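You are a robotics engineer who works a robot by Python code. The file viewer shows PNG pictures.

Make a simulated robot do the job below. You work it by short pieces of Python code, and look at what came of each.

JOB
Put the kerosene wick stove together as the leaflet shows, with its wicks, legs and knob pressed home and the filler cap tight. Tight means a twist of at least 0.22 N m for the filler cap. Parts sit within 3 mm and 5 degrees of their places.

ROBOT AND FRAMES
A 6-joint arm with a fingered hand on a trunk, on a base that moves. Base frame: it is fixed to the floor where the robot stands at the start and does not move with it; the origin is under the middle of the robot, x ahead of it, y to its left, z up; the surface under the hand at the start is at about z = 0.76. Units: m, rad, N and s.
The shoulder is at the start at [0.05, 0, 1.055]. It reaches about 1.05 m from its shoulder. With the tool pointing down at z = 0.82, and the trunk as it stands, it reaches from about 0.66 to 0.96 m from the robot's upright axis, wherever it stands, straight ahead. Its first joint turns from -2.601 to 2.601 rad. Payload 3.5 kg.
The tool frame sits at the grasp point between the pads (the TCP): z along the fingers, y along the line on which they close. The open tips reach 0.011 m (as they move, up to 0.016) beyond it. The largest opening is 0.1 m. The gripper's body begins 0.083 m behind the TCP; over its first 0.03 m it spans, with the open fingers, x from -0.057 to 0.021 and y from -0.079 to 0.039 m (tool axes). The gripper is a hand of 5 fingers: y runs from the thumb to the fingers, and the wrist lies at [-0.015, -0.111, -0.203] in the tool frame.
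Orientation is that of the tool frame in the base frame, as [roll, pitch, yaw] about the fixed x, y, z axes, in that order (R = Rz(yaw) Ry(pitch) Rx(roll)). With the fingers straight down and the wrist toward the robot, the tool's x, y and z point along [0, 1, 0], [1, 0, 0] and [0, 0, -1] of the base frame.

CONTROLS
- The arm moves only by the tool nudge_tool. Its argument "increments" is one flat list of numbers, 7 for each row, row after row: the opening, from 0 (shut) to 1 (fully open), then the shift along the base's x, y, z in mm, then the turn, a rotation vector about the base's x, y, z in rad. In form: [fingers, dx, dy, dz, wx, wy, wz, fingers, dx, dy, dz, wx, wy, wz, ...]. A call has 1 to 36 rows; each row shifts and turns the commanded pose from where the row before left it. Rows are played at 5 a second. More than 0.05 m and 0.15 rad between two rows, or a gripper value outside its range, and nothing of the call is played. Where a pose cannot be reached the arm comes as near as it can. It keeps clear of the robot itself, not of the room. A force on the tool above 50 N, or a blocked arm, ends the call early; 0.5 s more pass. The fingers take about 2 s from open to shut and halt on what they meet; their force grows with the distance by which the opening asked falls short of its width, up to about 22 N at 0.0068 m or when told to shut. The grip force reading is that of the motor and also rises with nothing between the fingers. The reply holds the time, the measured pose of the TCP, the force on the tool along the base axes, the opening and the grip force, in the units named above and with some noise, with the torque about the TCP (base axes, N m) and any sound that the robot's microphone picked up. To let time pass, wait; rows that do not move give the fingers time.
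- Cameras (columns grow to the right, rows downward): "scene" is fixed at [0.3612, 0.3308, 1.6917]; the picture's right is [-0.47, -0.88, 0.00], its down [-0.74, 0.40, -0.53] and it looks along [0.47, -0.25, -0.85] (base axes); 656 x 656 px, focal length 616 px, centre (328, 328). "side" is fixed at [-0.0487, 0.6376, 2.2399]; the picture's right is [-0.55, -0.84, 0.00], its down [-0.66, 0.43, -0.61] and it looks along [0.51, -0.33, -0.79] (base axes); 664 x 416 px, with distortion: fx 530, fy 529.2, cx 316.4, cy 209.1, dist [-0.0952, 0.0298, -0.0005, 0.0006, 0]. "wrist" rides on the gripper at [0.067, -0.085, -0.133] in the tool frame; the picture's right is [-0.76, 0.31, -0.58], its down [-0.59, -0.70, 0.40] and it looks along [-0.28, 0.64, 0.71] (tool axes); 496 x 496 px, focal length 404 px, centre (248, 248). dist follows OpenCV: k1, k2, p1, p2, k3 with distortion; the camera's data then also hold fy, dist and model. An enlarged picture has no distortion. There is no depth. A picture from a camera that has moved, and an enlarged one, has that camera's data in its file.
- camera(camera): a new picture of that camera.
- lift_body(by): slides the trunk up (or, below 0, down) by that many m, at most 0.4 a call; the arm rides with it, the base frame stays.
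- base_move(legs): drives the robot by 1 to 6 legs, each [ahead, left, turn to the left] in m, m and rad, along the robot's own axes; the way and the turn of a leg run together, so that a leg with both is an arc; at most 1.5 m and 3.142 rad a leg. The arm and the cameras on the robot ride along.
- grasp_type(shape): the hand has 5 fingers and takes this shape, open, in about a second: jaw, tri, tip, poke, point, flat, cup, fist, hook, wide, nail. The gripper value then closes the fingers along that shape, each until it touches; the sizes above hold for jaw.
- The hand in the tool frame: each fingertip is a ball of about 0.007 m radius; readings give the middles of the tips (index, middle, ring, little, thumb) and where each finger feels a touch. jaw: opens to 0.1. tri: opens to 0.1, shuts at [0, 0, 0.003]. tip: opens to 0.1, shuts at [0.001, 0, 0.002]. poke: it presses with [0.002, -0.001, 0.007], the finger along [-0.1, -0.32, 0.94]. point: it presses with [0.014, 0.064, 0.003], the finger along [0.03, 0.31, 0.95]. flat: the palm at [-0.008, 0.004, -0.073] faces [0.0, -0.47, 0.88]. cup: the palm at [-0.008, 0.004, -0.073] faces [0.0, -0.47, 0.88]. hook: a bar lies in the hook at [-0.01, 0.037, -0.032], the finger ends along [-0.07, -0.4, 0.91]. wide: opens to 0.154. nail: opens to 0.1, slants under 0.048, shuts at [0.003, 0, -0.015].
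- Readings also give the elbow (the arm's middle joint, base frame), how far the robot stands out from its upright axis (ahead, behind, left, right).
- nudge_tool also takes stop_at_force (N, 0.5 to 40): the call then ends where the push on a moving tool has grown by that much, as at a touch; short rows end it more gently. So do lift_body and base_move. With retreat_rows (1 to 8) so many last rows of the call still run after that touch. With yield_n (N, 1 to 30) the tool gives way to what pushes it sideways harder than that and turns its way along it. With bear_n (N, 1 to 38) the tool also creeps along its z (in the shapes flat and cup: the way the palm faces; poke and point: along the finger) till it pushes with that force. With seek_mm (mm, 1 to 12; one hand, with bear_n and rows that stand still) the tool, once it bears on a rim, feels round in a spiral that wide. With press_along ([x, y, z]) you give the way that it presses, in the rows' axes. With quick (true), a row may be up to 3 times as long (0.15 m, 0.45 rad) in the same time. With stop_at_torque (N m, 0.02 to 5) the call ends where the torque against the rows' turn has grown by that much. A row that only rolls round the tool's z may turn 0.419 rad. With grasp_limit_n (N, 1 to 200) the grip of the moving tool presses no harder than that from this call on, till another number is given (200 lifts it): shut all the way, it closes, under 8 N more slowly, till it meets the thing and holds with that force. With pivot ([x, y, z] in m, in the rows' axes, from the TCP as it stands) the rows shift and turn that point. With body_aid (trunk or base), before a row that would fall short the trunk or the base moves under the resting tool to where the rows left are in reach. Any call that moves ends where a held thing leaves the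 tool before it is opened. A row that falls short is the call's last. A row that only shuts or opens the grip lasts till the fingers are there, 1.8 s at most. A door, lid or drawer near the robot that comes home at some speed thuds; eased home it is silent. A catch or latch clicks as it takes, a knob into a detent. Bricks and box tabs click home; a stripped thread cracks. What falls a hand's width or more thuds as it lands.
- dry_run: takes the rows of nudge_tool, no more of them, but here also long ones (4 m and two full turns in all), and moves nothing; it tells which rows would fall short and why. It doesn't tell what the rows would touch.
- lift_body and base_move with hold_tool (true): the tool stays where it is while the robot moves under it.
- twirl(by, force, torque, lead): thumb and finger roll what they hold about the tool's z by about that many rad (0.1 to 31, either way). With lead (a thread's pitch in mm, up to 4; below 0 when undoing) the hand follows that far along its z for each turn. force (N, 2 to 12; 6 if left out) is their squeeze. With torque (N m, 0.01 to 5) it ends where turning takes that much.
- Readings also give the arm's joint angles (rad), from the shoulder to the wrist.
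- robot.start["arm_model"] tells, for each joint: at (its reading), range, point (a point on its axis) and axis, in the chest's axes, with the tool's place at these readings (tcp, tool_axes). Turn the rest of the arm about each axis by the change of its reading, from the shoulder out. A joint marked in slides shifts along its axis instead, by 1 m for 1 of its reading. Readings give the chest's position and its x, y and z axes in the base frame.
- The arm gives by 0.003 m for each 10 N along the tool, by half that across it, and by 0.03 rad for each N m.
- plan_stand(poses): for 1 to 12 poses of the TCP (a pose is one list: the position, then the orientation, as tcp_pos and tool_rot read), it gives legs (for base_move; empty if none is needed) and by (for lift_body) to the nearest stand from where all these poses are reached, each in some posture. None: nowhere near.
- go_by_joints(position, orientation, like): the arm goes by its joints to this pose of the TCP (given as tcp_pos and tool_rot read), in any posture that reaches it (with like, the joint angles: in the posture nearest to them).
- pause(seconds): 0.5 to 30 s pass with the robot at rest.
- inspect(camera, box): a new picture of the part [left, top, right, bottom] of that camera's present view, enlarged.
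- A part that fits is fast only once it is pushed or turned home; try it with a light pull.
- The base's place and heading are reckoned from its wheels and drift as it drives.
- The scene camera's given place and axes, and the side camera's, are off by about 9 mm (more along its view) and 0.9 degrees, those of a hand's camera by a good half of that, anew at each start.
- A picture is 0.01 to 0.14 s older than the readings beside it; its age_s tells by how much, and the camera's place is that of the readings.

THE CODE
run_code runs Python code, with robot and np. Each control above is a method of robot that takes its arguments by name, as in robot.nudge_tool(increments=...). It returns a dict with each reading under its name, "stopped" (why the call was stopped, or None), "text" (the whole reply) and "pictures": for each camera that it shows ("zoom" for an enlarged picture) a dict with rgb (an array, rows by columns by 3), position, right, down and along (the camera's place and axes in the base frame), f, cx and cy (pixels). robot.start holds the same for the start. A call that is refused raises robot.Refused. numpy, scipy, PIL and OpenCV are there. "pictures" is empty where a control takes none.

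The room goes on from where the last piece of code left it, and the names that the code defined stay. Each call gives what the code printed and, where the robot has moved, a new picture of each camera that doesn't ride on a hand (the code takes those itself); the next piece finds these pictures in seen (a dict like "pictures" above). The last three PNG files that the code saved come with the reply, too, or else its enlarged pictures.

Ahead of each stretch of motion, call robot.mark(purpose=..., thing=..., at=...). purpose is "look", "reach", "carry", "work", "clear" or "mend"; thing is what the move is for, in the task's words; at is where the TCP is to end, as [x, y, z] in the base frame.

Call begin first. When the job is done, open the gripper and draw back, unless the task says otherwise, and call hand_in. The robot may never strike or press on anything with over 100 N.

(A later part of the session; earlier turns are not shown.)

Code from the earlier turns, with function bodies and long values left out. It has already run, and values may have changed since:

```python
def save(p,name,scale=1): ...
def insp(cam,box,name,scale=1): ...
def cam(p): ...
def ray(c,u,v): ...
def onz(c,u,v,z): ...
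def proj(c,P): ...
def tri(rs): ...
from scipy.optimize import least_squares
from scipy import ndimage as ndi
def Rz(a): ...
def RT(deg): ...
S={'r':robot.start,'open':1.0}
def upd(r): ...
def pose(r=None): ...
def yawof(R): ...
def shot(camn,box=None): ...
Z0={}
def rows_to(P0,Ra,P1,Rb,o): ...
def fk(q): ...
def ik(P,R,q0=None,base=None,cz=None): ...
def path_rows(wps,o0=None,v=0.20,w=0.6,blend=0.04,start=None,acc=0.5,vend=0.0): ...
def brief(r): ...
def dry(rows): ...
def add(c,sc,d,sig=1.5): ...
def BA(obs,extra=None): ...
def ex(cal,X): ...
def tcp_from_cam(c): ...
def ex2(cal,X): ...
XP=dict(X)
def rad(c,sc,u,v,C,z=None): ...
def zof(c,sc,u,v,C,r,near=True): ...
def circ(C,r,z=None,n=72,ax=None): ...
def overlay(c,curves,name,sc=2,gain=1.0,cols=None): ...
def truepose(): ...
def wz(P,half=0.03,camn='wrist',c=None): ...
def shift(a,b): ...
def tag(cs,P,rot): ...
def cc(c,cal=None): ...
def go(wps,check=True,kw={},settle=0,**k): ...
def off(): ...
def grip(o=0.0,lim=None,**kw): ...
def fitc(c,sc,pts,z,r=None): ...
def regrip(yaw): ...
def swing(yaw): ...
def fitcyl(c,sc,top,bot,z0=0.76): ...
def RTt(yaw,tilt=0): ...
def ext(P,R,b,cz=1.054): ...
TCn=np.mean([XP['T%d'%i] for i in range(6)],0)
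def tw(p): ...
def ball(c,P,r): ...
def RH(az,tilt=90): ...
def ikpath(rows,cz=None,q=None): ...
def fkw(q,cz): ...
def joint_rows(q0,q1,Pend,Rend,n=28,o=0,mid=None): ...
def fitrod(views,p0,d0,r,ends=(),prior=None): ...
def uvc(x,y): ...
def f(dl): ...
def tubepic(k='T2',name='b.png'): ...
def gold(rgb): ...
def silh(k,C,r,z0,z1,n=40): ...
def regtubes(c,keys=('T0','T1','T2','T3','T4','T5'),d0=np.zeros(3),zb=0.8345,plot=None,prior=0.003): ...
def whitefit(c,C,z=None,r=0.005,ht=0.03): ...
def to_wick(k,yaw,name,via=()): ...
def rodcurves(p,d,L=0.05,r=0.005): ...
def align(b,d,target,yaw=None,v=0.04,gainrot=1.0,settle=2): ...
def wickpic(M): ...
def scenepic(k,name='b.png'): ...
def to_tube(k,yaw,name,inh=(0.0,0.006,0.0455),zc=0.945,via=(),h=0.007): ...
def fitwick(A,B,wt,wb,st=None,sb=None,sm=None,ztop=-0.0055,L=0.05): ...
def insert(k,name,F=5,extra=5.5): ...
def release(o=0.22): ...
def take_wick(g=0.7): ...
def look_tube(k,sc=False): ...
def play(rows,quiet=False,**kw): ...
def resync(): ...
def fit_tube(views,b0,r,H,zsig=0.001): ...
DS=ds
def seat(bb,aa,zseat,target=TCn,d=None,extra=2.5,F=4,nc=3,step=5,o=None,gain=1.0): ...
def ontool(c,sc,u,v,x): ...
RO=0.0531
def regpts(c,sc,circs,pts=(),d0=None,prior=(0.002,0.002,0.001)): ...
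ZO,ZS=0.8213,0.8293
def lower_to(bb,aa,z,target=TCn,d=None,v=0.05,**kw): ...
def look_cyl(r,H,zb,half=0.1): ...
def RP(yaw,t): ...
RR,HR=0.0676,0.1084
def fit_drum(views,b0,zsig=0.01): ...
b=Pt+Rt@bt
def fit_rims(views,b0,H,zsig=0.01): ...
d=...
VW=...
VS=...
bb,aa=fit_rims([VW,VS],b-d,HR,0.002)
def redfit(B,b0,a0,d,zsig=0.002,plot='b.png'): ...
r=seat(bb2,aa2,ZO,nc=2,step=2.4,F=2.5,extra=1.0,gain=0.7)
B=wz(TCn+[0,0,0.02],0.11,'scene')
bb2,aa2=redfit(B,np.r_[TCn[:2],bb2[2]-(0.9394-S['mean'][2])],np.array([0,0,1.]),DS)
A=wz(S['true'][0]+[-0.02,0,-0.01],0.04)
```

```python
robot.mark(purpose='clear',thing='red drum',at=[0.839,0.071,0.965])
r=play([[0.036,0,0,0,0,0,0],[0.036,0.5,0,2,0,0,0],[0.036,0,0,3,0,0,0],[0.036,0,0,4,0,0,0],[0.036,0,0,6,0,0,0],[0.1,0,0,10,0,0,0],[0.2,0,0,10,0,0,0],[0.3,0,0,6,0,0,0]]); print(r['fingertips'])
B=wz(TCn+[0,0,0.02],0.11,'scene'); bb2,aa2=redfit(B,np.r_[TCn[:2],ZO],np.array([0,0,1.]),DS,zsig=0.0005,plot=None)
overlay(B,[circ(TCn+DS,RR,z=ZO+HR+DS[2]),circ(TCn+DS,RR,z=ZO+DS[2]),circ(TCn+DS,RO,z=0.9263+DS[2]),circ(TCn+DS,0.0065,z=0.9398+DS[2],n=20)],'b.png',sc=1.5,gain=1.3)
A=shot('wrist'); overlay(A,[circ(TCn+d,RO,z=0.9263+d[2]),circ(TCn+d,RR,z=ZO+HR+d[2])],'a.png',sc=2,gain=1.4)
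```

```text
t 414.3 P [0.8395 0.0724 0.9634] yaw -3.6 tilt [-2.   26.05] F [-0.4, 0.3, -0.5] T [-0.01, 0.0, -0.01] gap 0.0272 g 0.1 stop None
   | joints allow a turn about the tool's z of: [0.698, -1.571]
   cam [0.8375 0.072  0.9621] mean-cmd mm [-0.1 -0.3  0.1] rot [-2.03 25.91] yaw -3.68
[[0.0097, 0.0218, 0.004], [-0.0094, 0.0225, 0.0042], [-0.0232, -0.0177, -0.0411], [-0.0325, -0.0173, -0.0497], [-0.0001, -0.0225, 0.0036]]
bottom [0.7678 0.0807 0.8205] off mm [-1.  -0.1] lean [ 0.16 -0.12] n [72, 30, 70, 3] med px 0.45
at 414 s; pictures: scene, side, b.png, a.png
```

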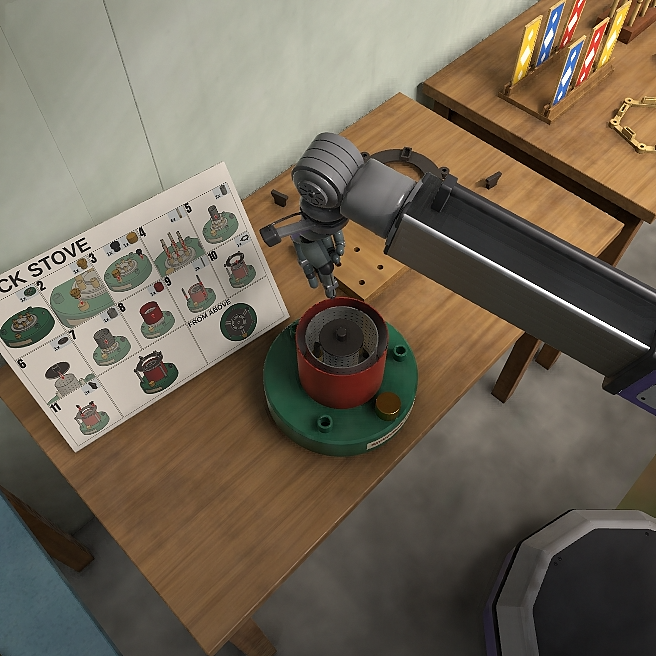

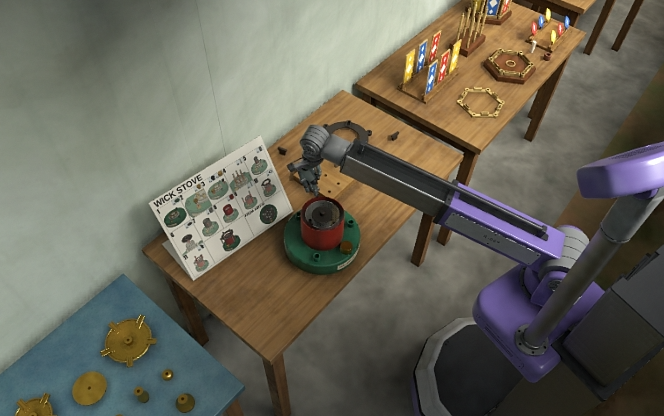

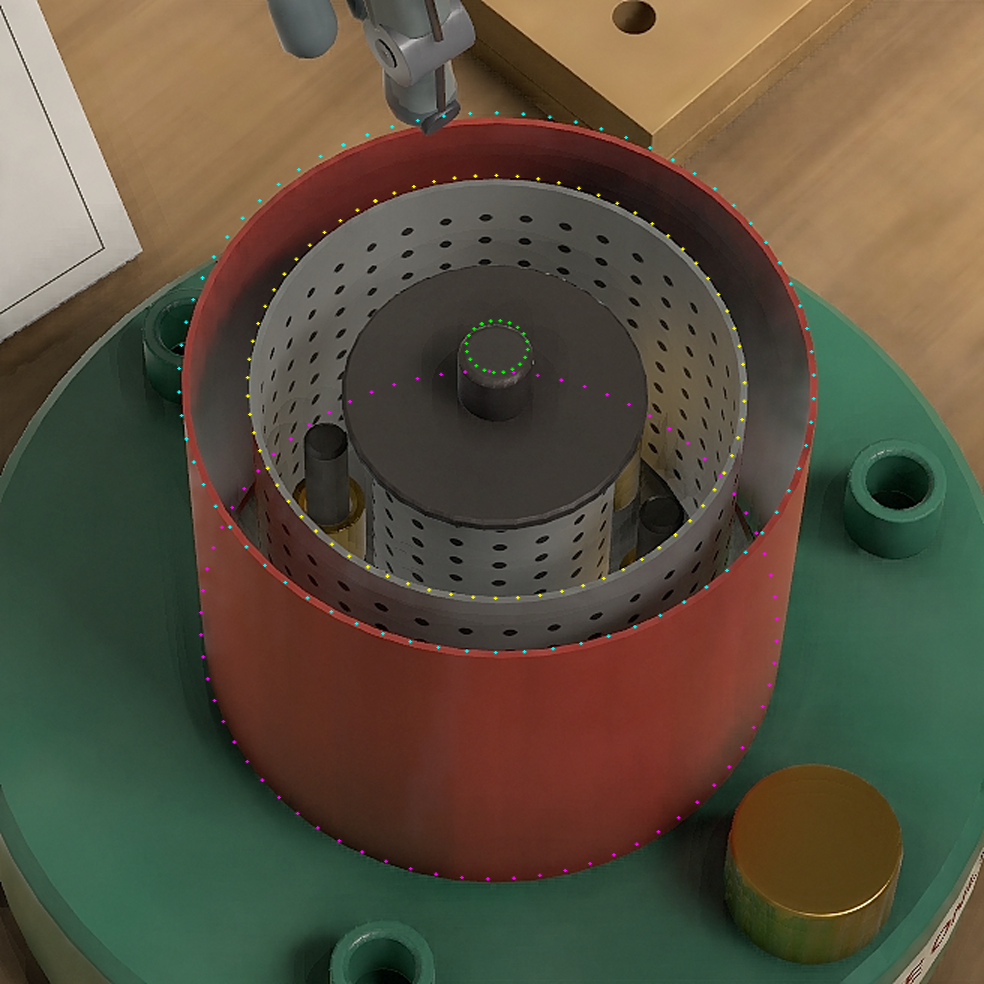

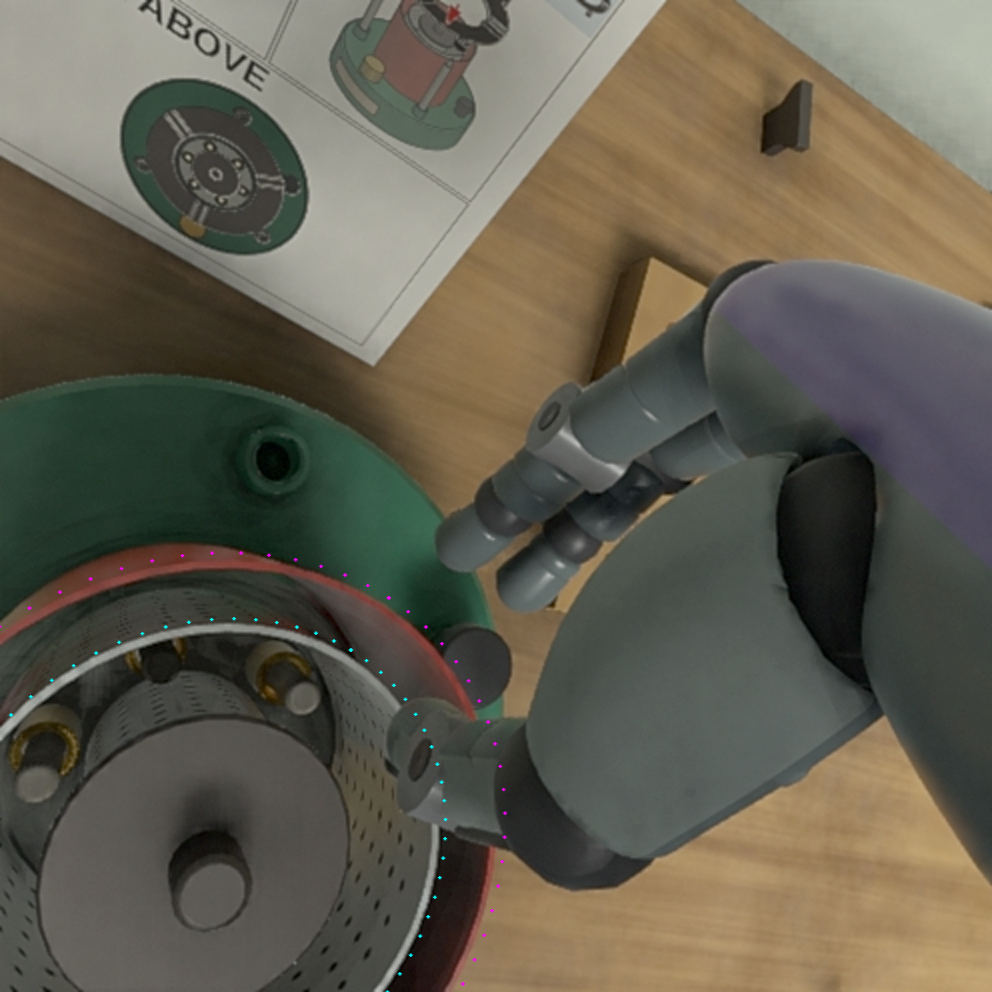

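```python
Z0['s1w']=wz(np.array([1.19,-0.015,0.775]),0.04)
k=cc(A); Pl=onz(k,215/2,170/2,0.80); Z0['above']=shot('wrist',[50,30,165,145]); overlay(Z0['above'],[],'b.png',sc=2,gain=1.3)
L=Z0['legsw']; cv=[]
for n in ('l0','l1'): cv+=[circ(XP[n],0.004,z=0.897,n=16),circ(XP[n],0.007,z=0.885,n=24),circ(XP[n],0.007,z=0.783,n=24)]
overlay(L,cv,'a.png',sc=2,gain=1.2)
print(XP['sA'],XP['sB'],XP['sC'])
```

```text
[0.6962 0.1491 0.8377] [ 0.7453 -0.0163  0.8377] [0.864  0.1089 0.8377]
at 414 s; pictures: b.png, a.png
```

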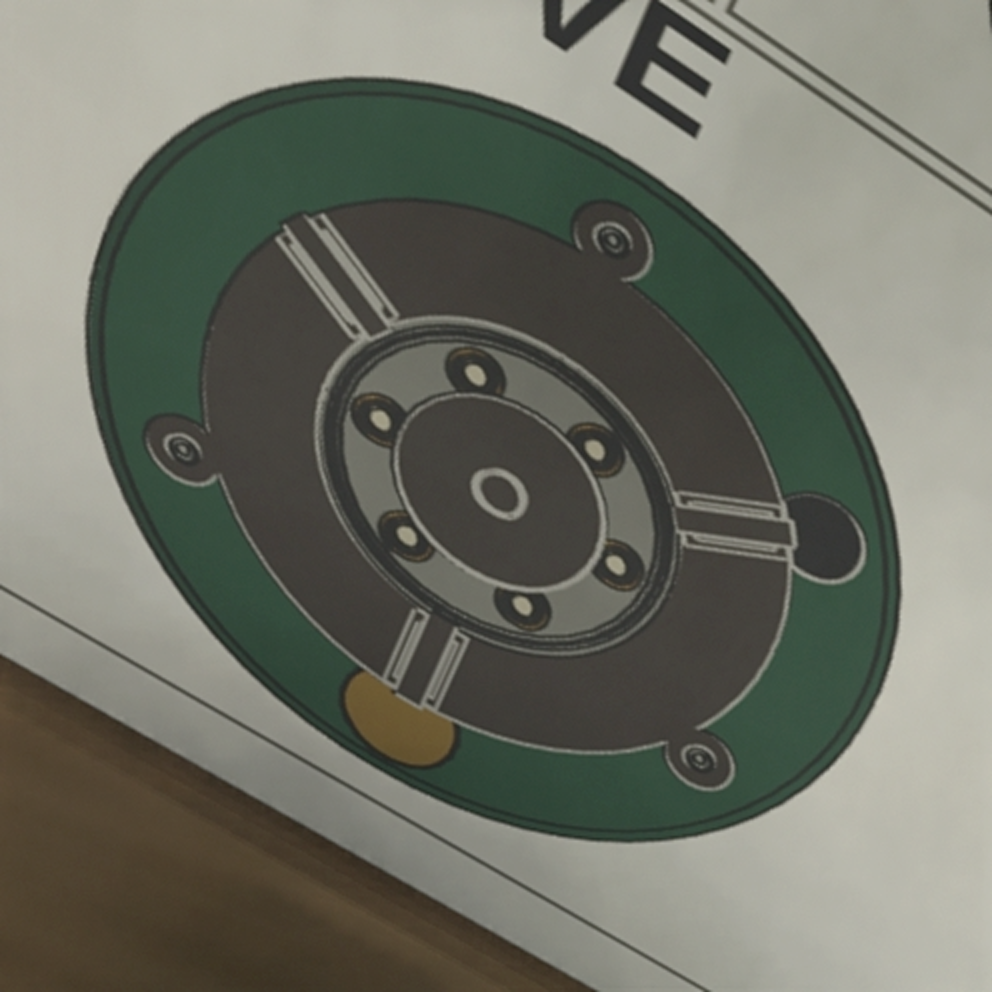

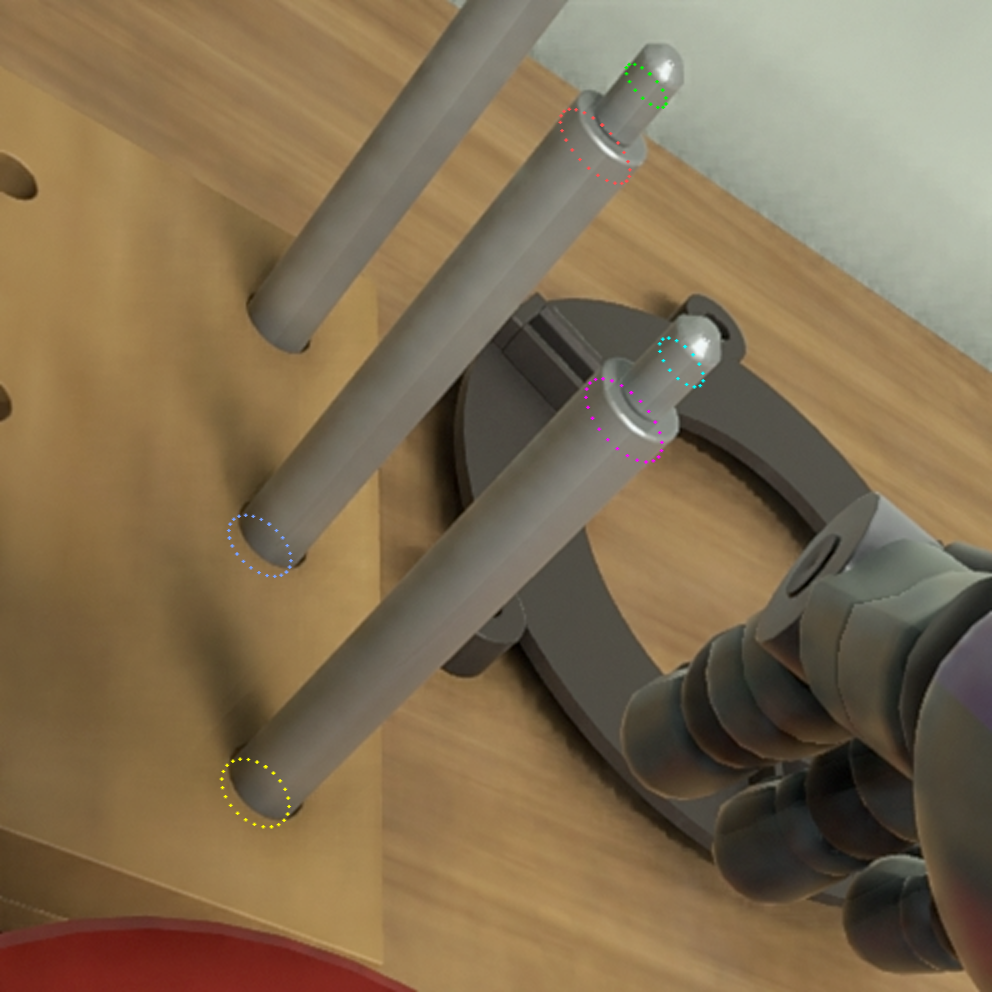

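```python
CL=np.array([0.0007,0.003,0.003]); ZSH=0.887
def to_leg(k,yaw,name,via=(),zc=None):
    w=np.r_[XP[k][:2]+[0.001,0.0],ZSH]; R=RT(yaw); T=w+[0,0,-0.008]-R@CL
    robot.mark(purpose='reach',thing=name,at=[float(x) for x in T])
    r=go([*via,(np.r_[T[:2],0.95],R,0.3),(T+[0,0,0.033],R,0.3)],v=0.22,settle=2,blend=0.035); S['R']=R; S['wn']=w
    A=wz(w+[0,0,-0.03],0.055); overlay(A,[circ(w,.007,n=24),circ(w,.004,z=ZSH+0.012,n=16),circ(w,.007,z=.783,n=24)],'a.png',sc=2,gain=1.3)
    B=wz(w+[0,0,-0.04],0.07,'scene'); overlay(B,[circ(w,.007,n=24),circ(w,.004,z=ZSH+0.012,n=16),circ(w,.007,z=.783,n=24)],'b.png',sc=1.5,gain=1.3); return A,B
A,B=to_leg('l0',10,'first leg',via=[((0.87,0.02,0.985),RP(3,14),0.3)])
```

```text
t 417.0 P [ 0.9514 -0.1609  0.9157] yaw 10.3 tilt [0.17 0.36] F [-0.2, -0.5, -0.5] T [0.01, -0.03, 0.04] gap 0.0278 g 0.0 stop None
   | mean force: [0.41, 0.19, 0.12]
   | joints allow a turn about the tool's z of: [1.92, -1.222]
   cam [ 0.9518 -0.1616  0.9153] mean-cmd mm [-0.3  0.1  0.5] rot [0.13 0.31] yaw 10.20
at 417 s; pictures: scene, side, a.png, b.png
```

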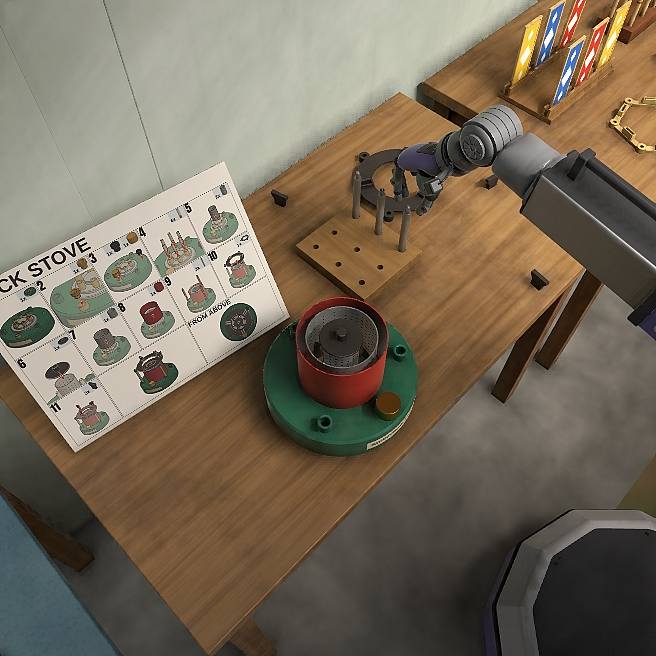

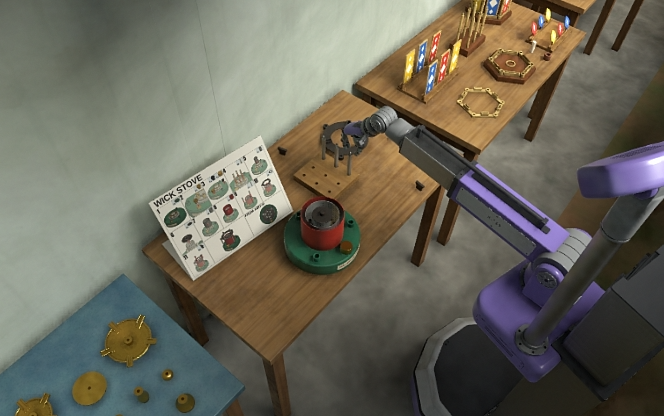

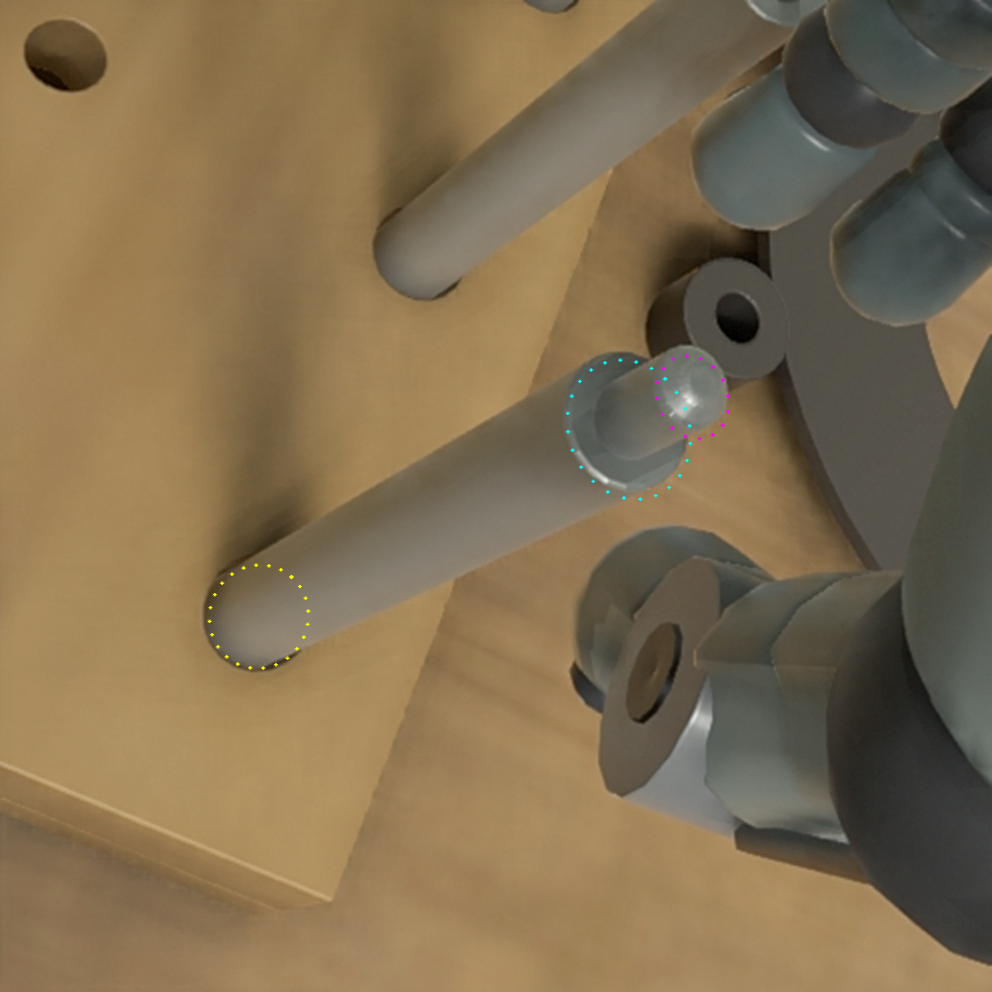

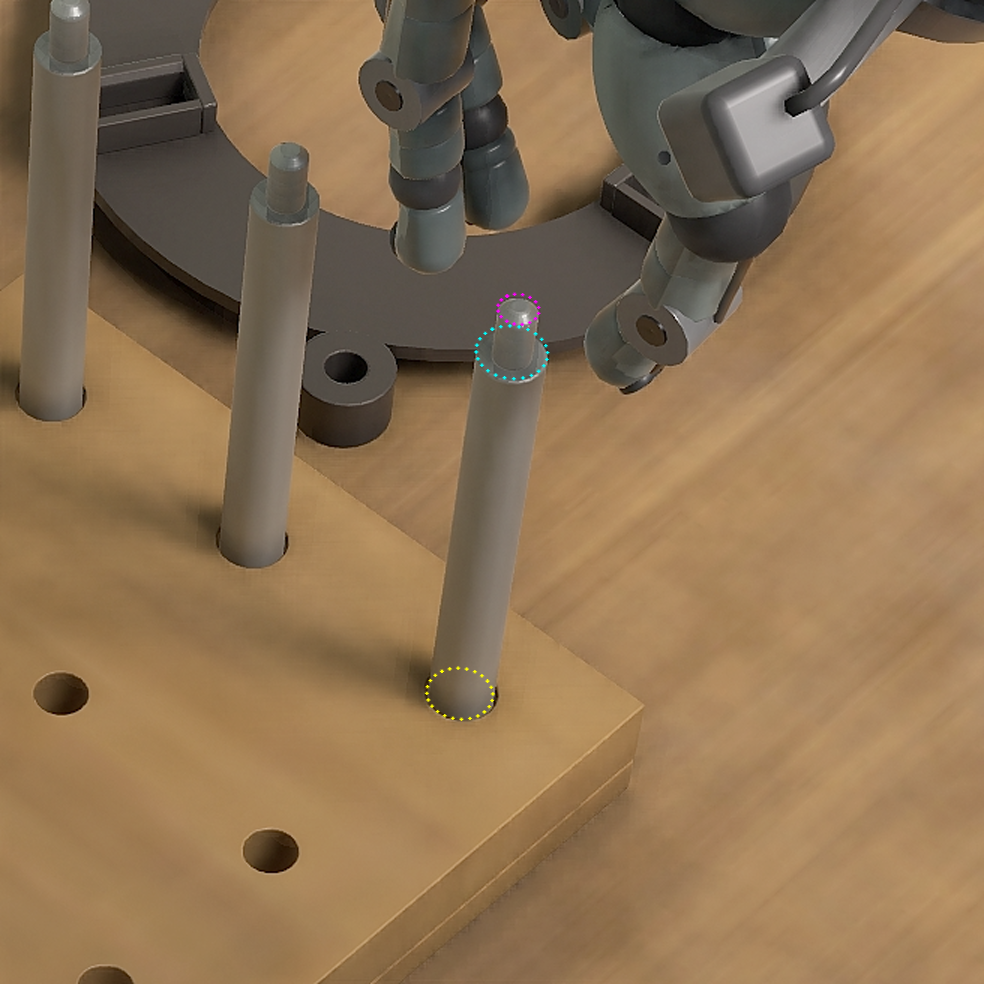

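```python
def take_leg(uv,lim=12,g=0.8):
    R=S['R']; wn=onz(cc(A),uv[0]/2,uv[1]/2,ZSH); Pt,Rt=S['true']; print('leg',wn,'in tool',Rt.T@(wn-Pt))
    T=wn+[0,0,-0.008]-R@CL; dl=T-Pt; dl[:2]*=g; dl[2]=T[2]-S['mean'][2]
    go([(S['cmd'][0]+dl,R,0.26)],v=0.08)
    r=play([[0,0,0,0,0,0,0]]*4,grasp_limit_n=lim); print(r['fingertips'][0],r['fingertips'][1],r['fingertips'][4])
    S['wn']=wn; A2=wz(wn+[0,0,-0.03],0.055); overlay(A2,[circ(wn,.007,n=24),circ(wn,.004,z=ZSH+0.012,n=16),circ(wn,.007,z=.783,n=24)],'a.png',sc=2,gain=1.3); return A2
A=take_leg((626,421))
```

```text
leg [ 0.9551 -0.1593  0.887 ] in tool [0.0015 0.0038 0.0283]
t 418.1 P [ 0.9517 -0.1605  0.8818] yaw 10.3 tilt [0.17 0.36] F [-0.7, -0.3, -0.1] T [-0.01, -0.01, -0.01] gap 0.0245 g 0.1 stop None
   | joints allow a turn about the tool's z of: [2.094, -1.222]
   cam [ 0.9529 -0.1613  0.8822] mean-cmd mm [ 0.1 -0.4  0.3] rot [0.11 0.39] yaw 10.13
t 420.0 P [ 0.9518 -0.1604  0.8821] yaw 10.3 tilt [0.17 0.36] F [-0.4, -0.4, 0.1] T [0.01, 0.01, 0.01] gap 0.0042 g 9.4 stop None
   | mean force: [0.15, 0.24, 0.11]
   | touch: [[0.0076, 0.0101, 0.0038], -, -, -, [0.0009, -0.0022, 0.0029]]
   | joints allow a turn about the tool's z of: [2.094, -1.222]
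   cam [ 0.953  -0.1613  0.8824] mean-cmd mm [ 0.1 -0.2  0.5] rot [0.11 0.35] yaw 10.13
[0.0088, 0.0139, 0.0047] [-0.0084, 0.0016, 0.0027] [-0.0005, -0.0081, 0.0019]
at 420 s; pictures: scene, side, a.png
```

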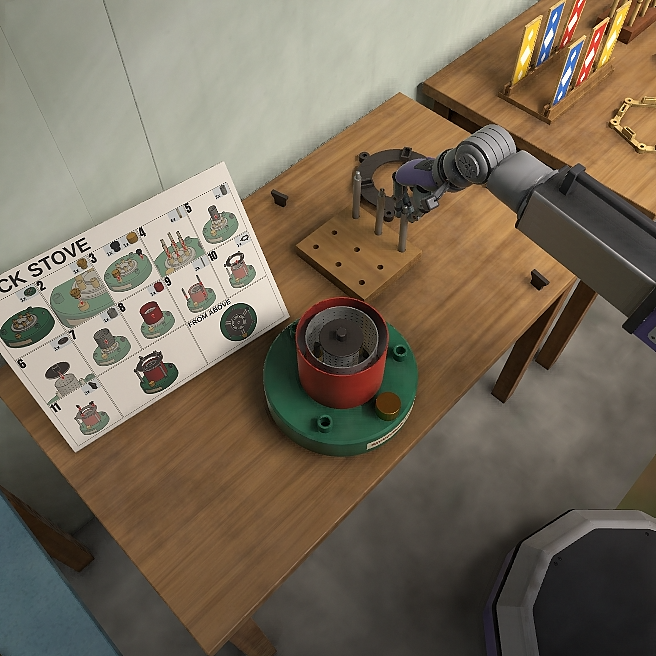

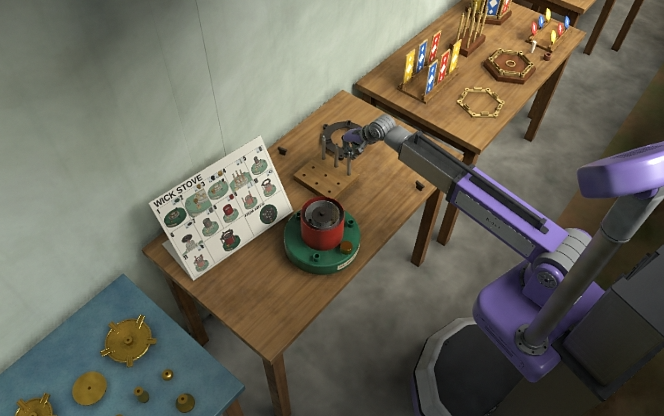

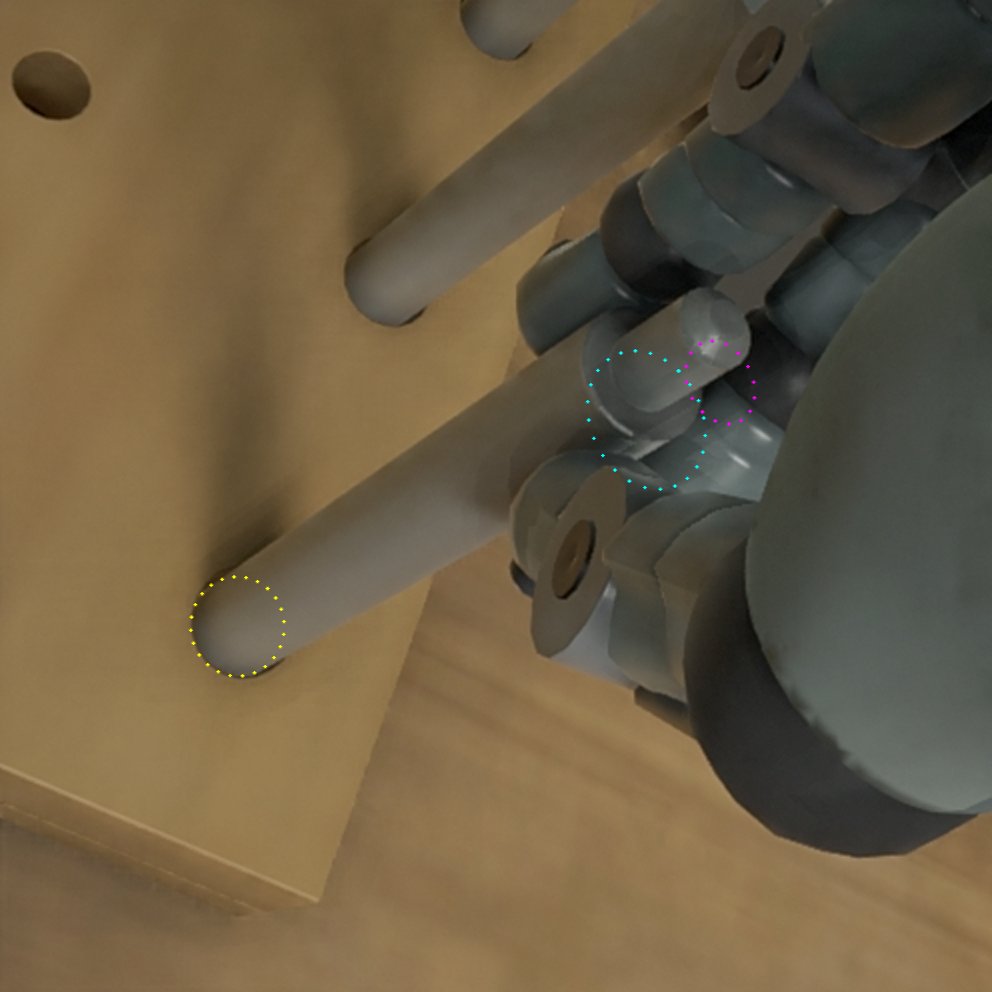

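```python
robot.mark(purpose='mend',thing='first leg, grip it in the groove',at=[float(v) for v in S['cmd'][0]])
release(0.17)
OL=0.04
r=play([[OL,0,0,0,0,0,0]]*4,grasp_limit_n=16); print(r['fingertips'][0],r['fingertips'][1],r['fingertips'][4])
wn=S['wn']; A=wz(wn+[0,0,-0.03],0.055); overlay(A,[circ(wn,.007,n=24),circ(wn,.004,z=ZSH+0.012,n=16),circ(wn,.007,z=.783,n=24)],'a.png',sc=2,gain=1.3)
```

```text
t 423.2 P [ 0.9518 -0.1604  0.882 ] yaw 10.3 tilt [0.17 0.36] F [1.0, 0.8, -0.5] T [0.02, 0.01, 0.01] gap 0.0077 g 9.7 stop None
   | mean force: [-0.05, -0.19, 0.0]
   | touch: [[0.0063, 0.0072, 0.0033], [-0.0055, 0.0051, 0.0023], -, -, [-0.0003, -0.0043, 0.0016]]
   | joints allow a turn about the tool's z of: [2.094, -1.222]
   cam [ 0.9529 -0.1612  0.8823] mean-cmd mm [ 0.1 -0.2  0.4] rot [0.12 0.36] yaw 10.13
[0.0098, 0.0099, 0.0026] [-0.0091, 0.0084, 0.0017] [-0.0013, -0.0097, 0.0018]
at 423 s; pictures: scene, side, a.png
```

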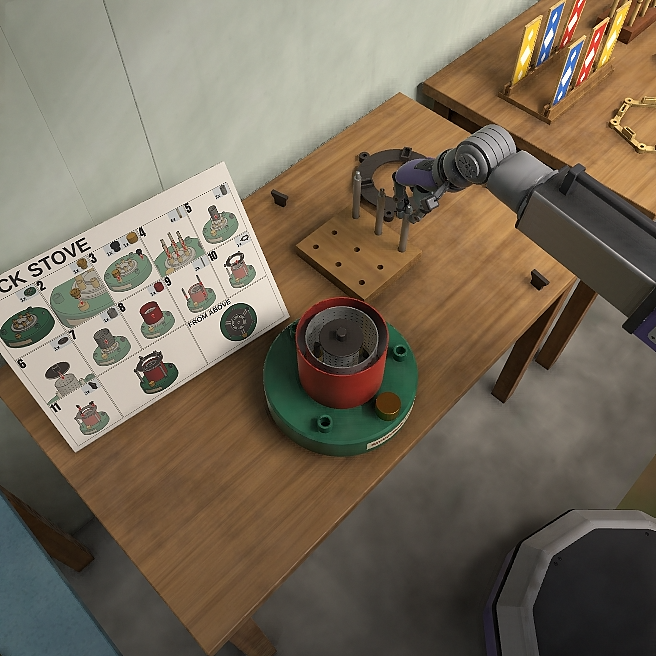

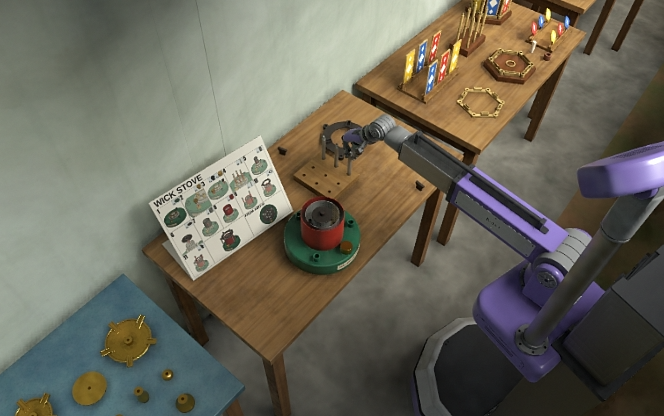

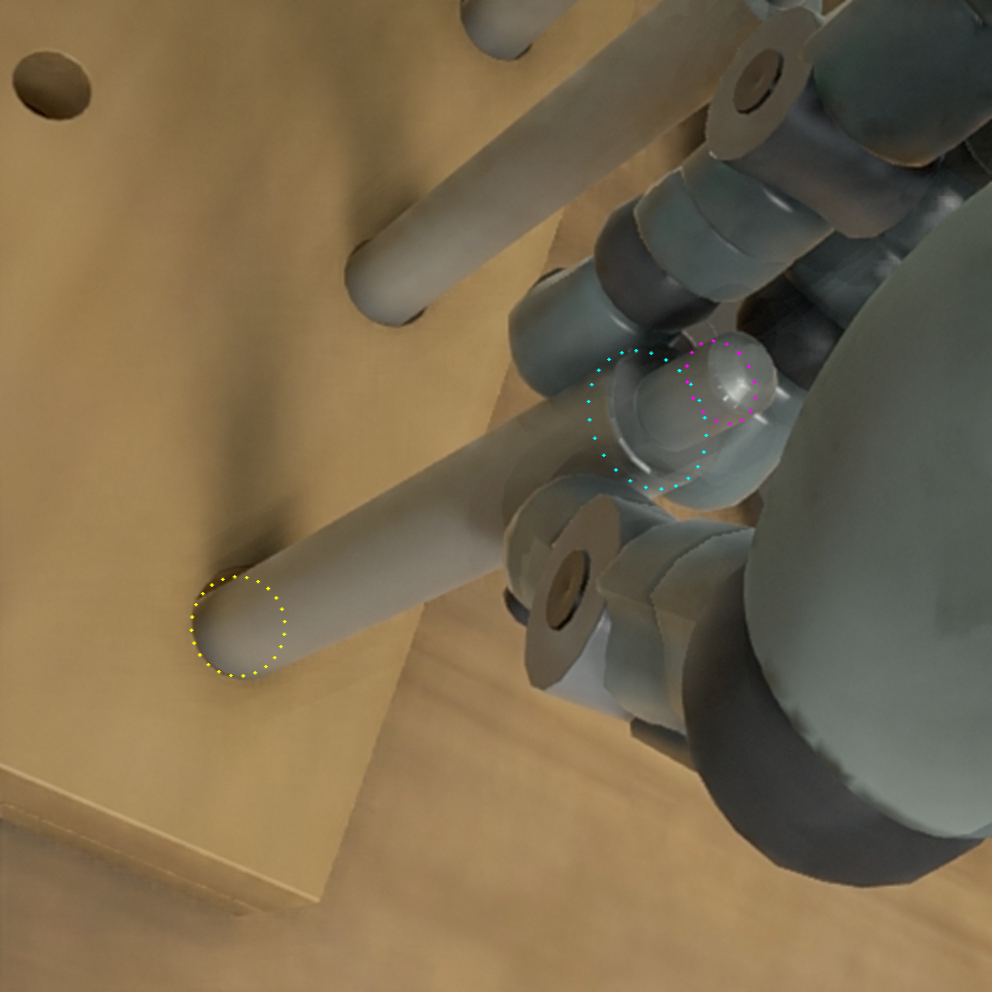

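```python
DT=np.array([0.0007,0.0006,-0.0008])
def to_socket(k,yaw,name,via=(),zc=1.075,inh=(0.0003,0.002,0.1155),h=0.008):
    R=RT(yaw); T=XP[k]+DT+[0,0,h]-R@np.array(inh)
    robot.mark(purpose='carry',thing=name,at=[float(T[0]),float(T[1]),float(T[2]-h-0.016)])
    P0=S['cmd'][0]
    r=go([(P0+[0,0,0.07],None,None),*via,(np.r_[T[:2],zc],R,None),(T,R,None)],v=0.17,settle=3,blend=0.04,acc=0.35)
    print(r['fingertips'][0],r['fingertips'][1],r['fingertips'][4]); S['R']=R; return look_socket(k)
def look_socket(k):
    M=XP[k]+DT; Pt,Rt=S['true']
    A=wz(M+[0,0,0.004],0.026); overlay(A,[circ(M,.0115,n=36)],'a.png',sc=2,gain=1.5)
    S['Aw']=Aw=wz(M+[0,0,0.075],0.07); overlay(Aw,[circ(Pt+Rt@np.array([0.0003,0.002,-0.005]),.007,n=24)],'c.png',sc=2,gain=1.4)
    B=wz(XP[k]+[0,0,0.05],0.07,'scene'); overlay(B,[circ(XP[k]+DS,.0115,n=36)],'b.png',sc=1.5,gain=1.4); return A,B
A,B=to_socket('sA',12,'first leg',via=[((0.87,-0.06,1.08),None,None)],zc=1.08)
```

```text
t 428.6 P [0.6938 0.1485 0.9603] yaw 12.0 tilt [0.   0.27] F [0.5, -0.4, -0.8] T [-0.01, -0.04, 0.01] gap 0.0063 g 5.5 stop None
   | mean force: [0.0, 0.04, -0.6]
   | touch: [[0.0066, 0.006, 0.0021], [-0.004, 0.0047, 0.0028], -, -, [0.0002, -0.0057, 0.0032]]
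   | joints allow a turn about the tool's z of: [1.396, -1.571]
   cam [0.6943 0.1481 0.9615] mean-cmd mm [-1.  -0.7  0.5] rot [0.01 0.19] yaw 12.07
[0.0075, 0.0095, 0.003] [-0.0091, 0.0074, 0.0015] [0.0005, -0.0119, 0.0037]
at 429 s; pictures: scene, side, a.png, c.png, b.png
```

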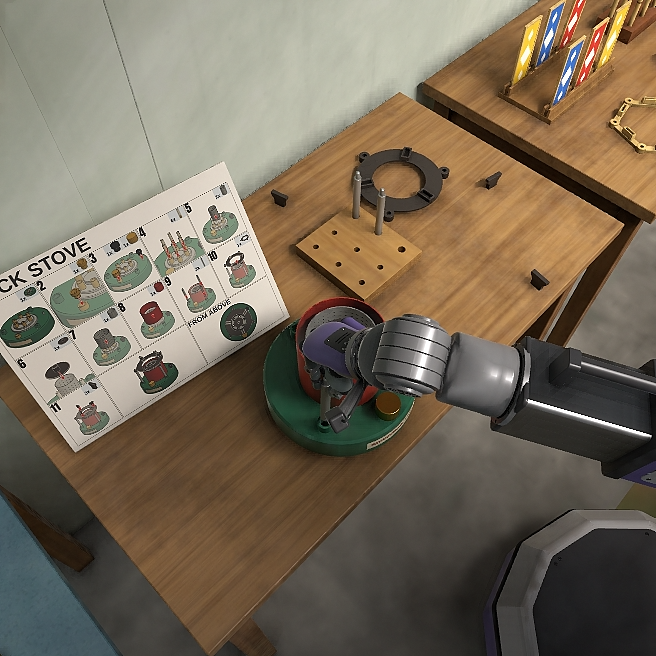

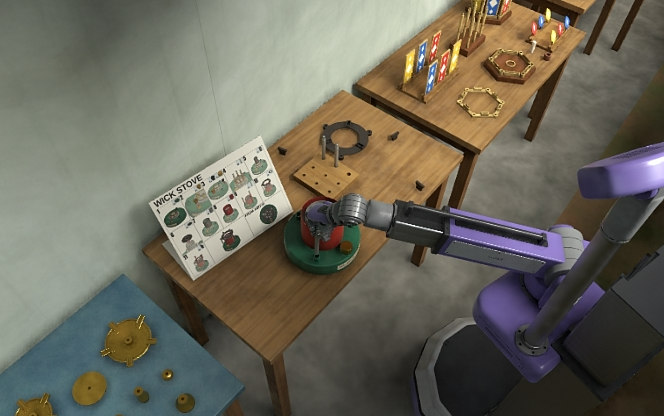

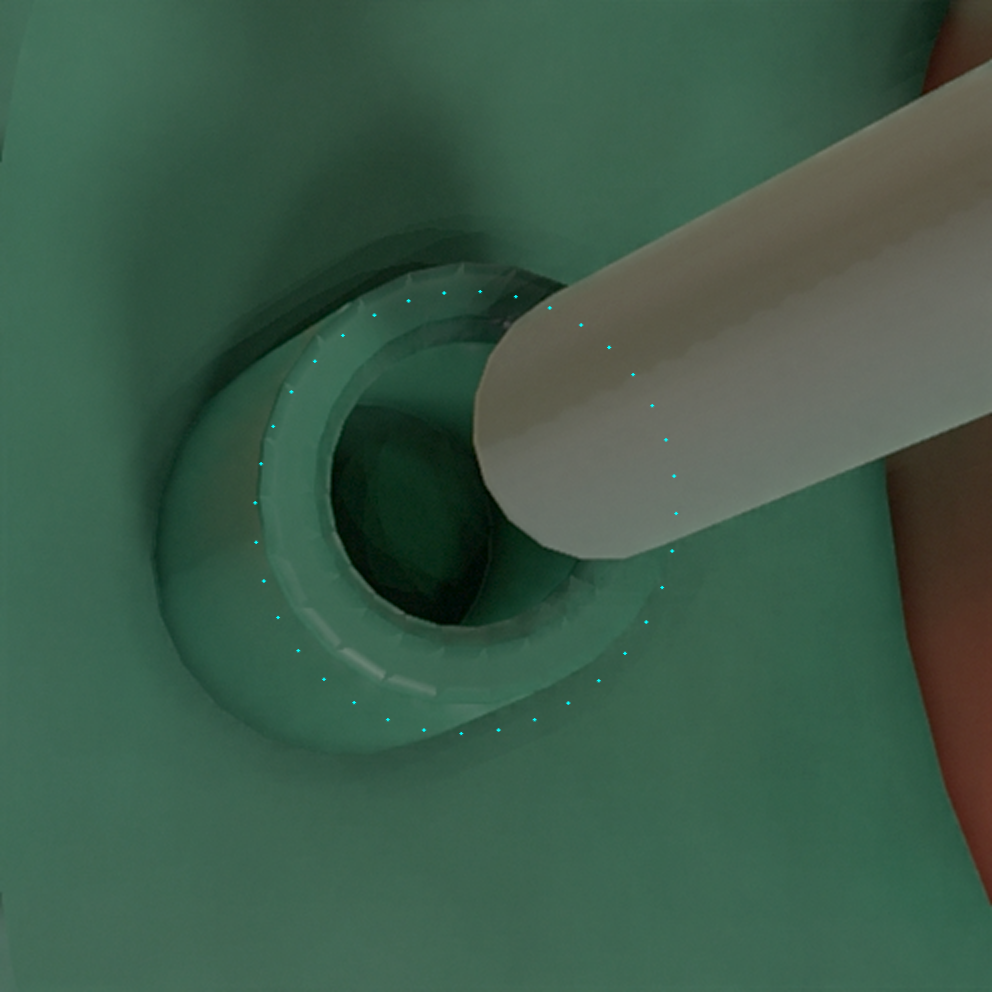

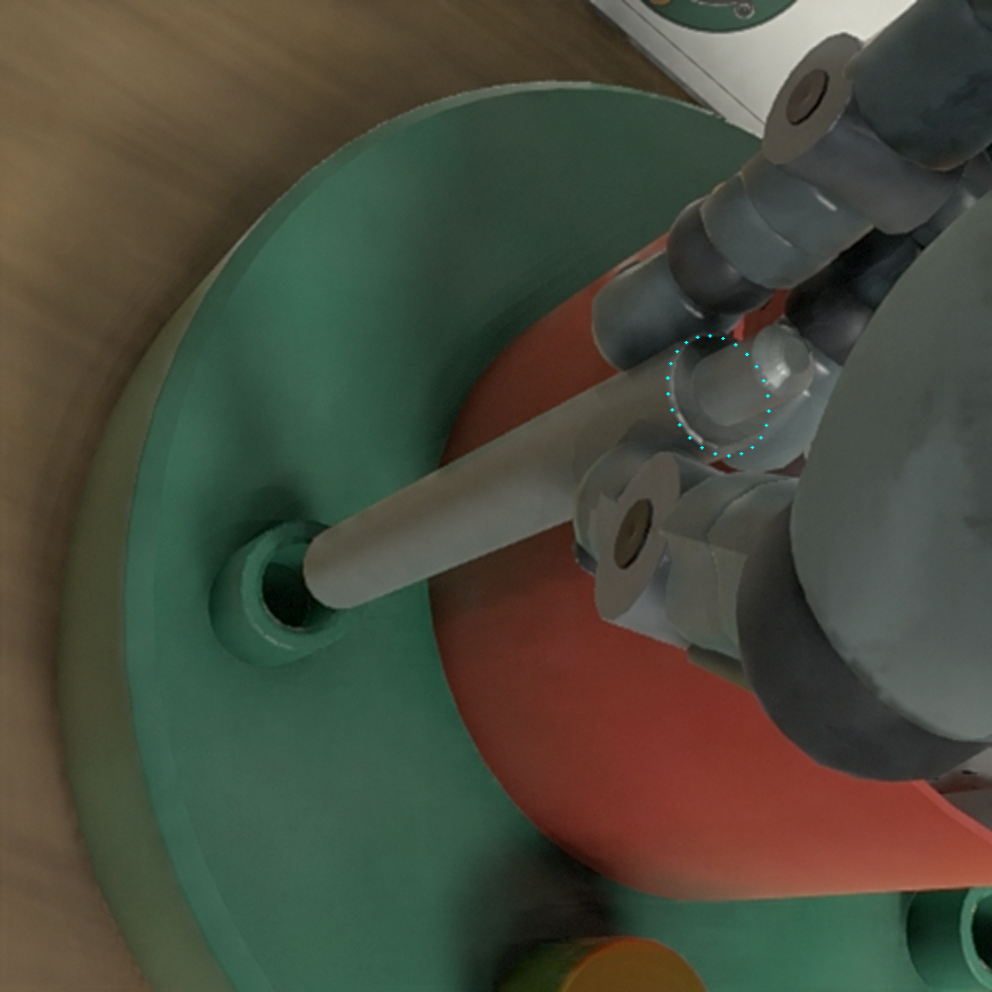

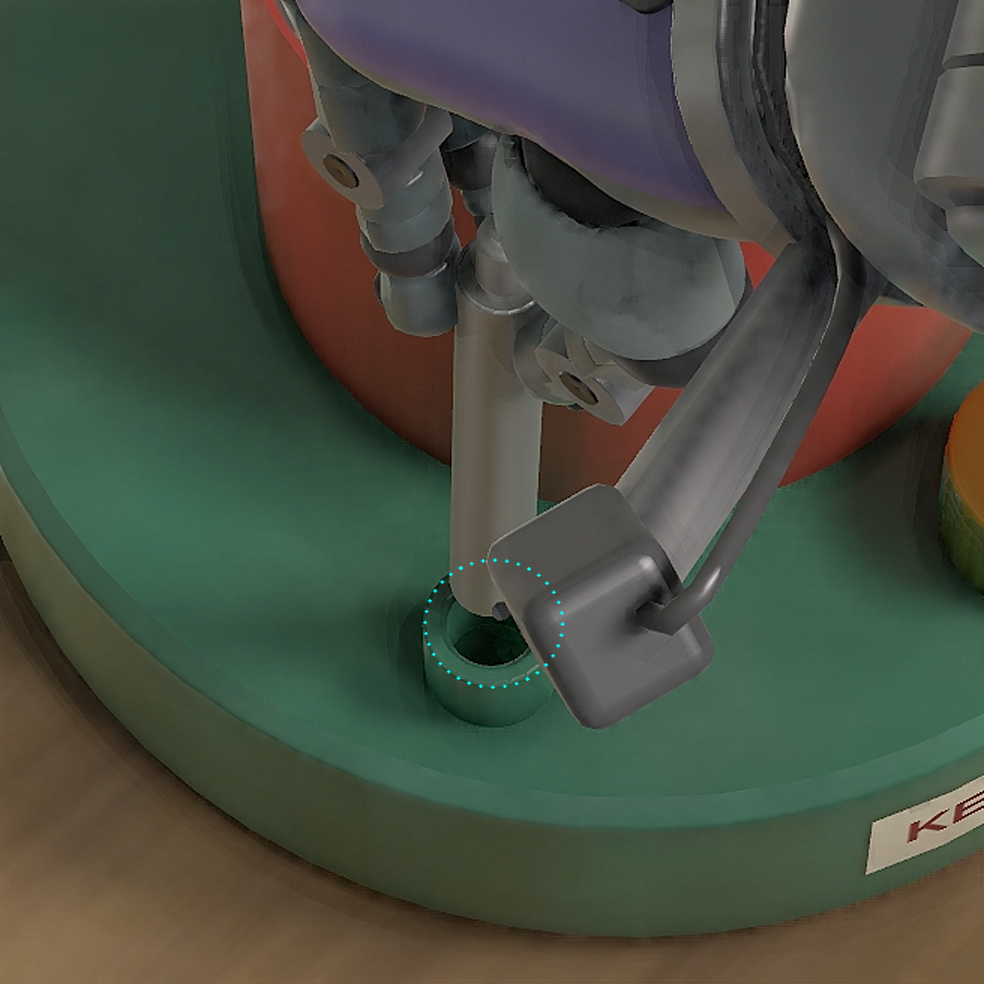

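```python
def fitleg(k,um,ub,ut,zt=-0.005,L=0.120):
    Pt,Rt=S['true']; dz=Pt[2]-S['mean'][2]*0.5-S['cmd'][0][2]*0.5+DT[2]
    M=onz(cc(A),um[0]/2,um[1]/2,XP[k][2]+dz); S['M']=M
    o,w_=ray(cc(S['Aw']),ut[0]/2,ut[1]/2); p=o+w_*(zt-(Rt.T@(o-Pt))[2])/(Rt.T@w_)[2]
    o,w_=ray(cc(A),ub[0]/2,ub[1]/2); q=(p-o)@w_; b=o+w_*(q+np.sqrt(L**2-np.sum((o+w_*q-p)**2)))
    S['eb'],S['et']=(b-M)*1000,(p-M)*1000
    print('socket d',M-XP[k],'top in tool',Rt.T@(p-Pt),'foot in tool',Rt.T@(b-Pt),'foot-mouth',S['eb'],'top-mouth',S['et'])
    overlay(A,[circ(M,.0115,n=36),circ(M,.0075,n=36),circ(b,.007,n=36)],'a.png',sc=2,gain=1.5)
fitleg('sA',(466,480),(604,426),(722,395))
eb=S['eb']; o=S['open']
r=play([[o,-eb[0]/2,-eb[1]/2,-(eb[2]-2)/2,0,0,0]]*2+[[o,0,0,0,0,0,0]]*2)
A,B=look_socket('sA')
```

```text
socket d [ 0.0013  0.0019 -0.    ] top in tool [-0.      0.0022 -0.005 ] foot in tool [-0.0009  0.0072  0.1149] foot-mouth [ 3.5809 -2.3079  8.8998] top-mouth [ -1.0997  -2.5042 128.8083]
t 429.7 P [0.6912 0.1506 0.9541] yaw 12.0 tilt [0.   0.27] F [-0.2, 0.3, -0.8] T [0.0, 0.03, 0.01] gap 0.0061 g 5.1 stop None
   | mean force: [-0.08, 0.17, -0.64]
   | touch: [[0.0063, 0.0062, 0.0028], [-0.0042, 0.0043, 0.0032], -, -, [0.0005, -0.0055, 0.0033]]
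   | joints allow a turn about the tool's z of: [1.396, -1.571]
   cam [0.69   0.1497 0.9556] mean-cmd mm [-0.6 -0.9  1.2] rot [-0.02  0.17] yaw 12.00
at 430 s; pictures: scene, side, a.png, c.png, b.png
```

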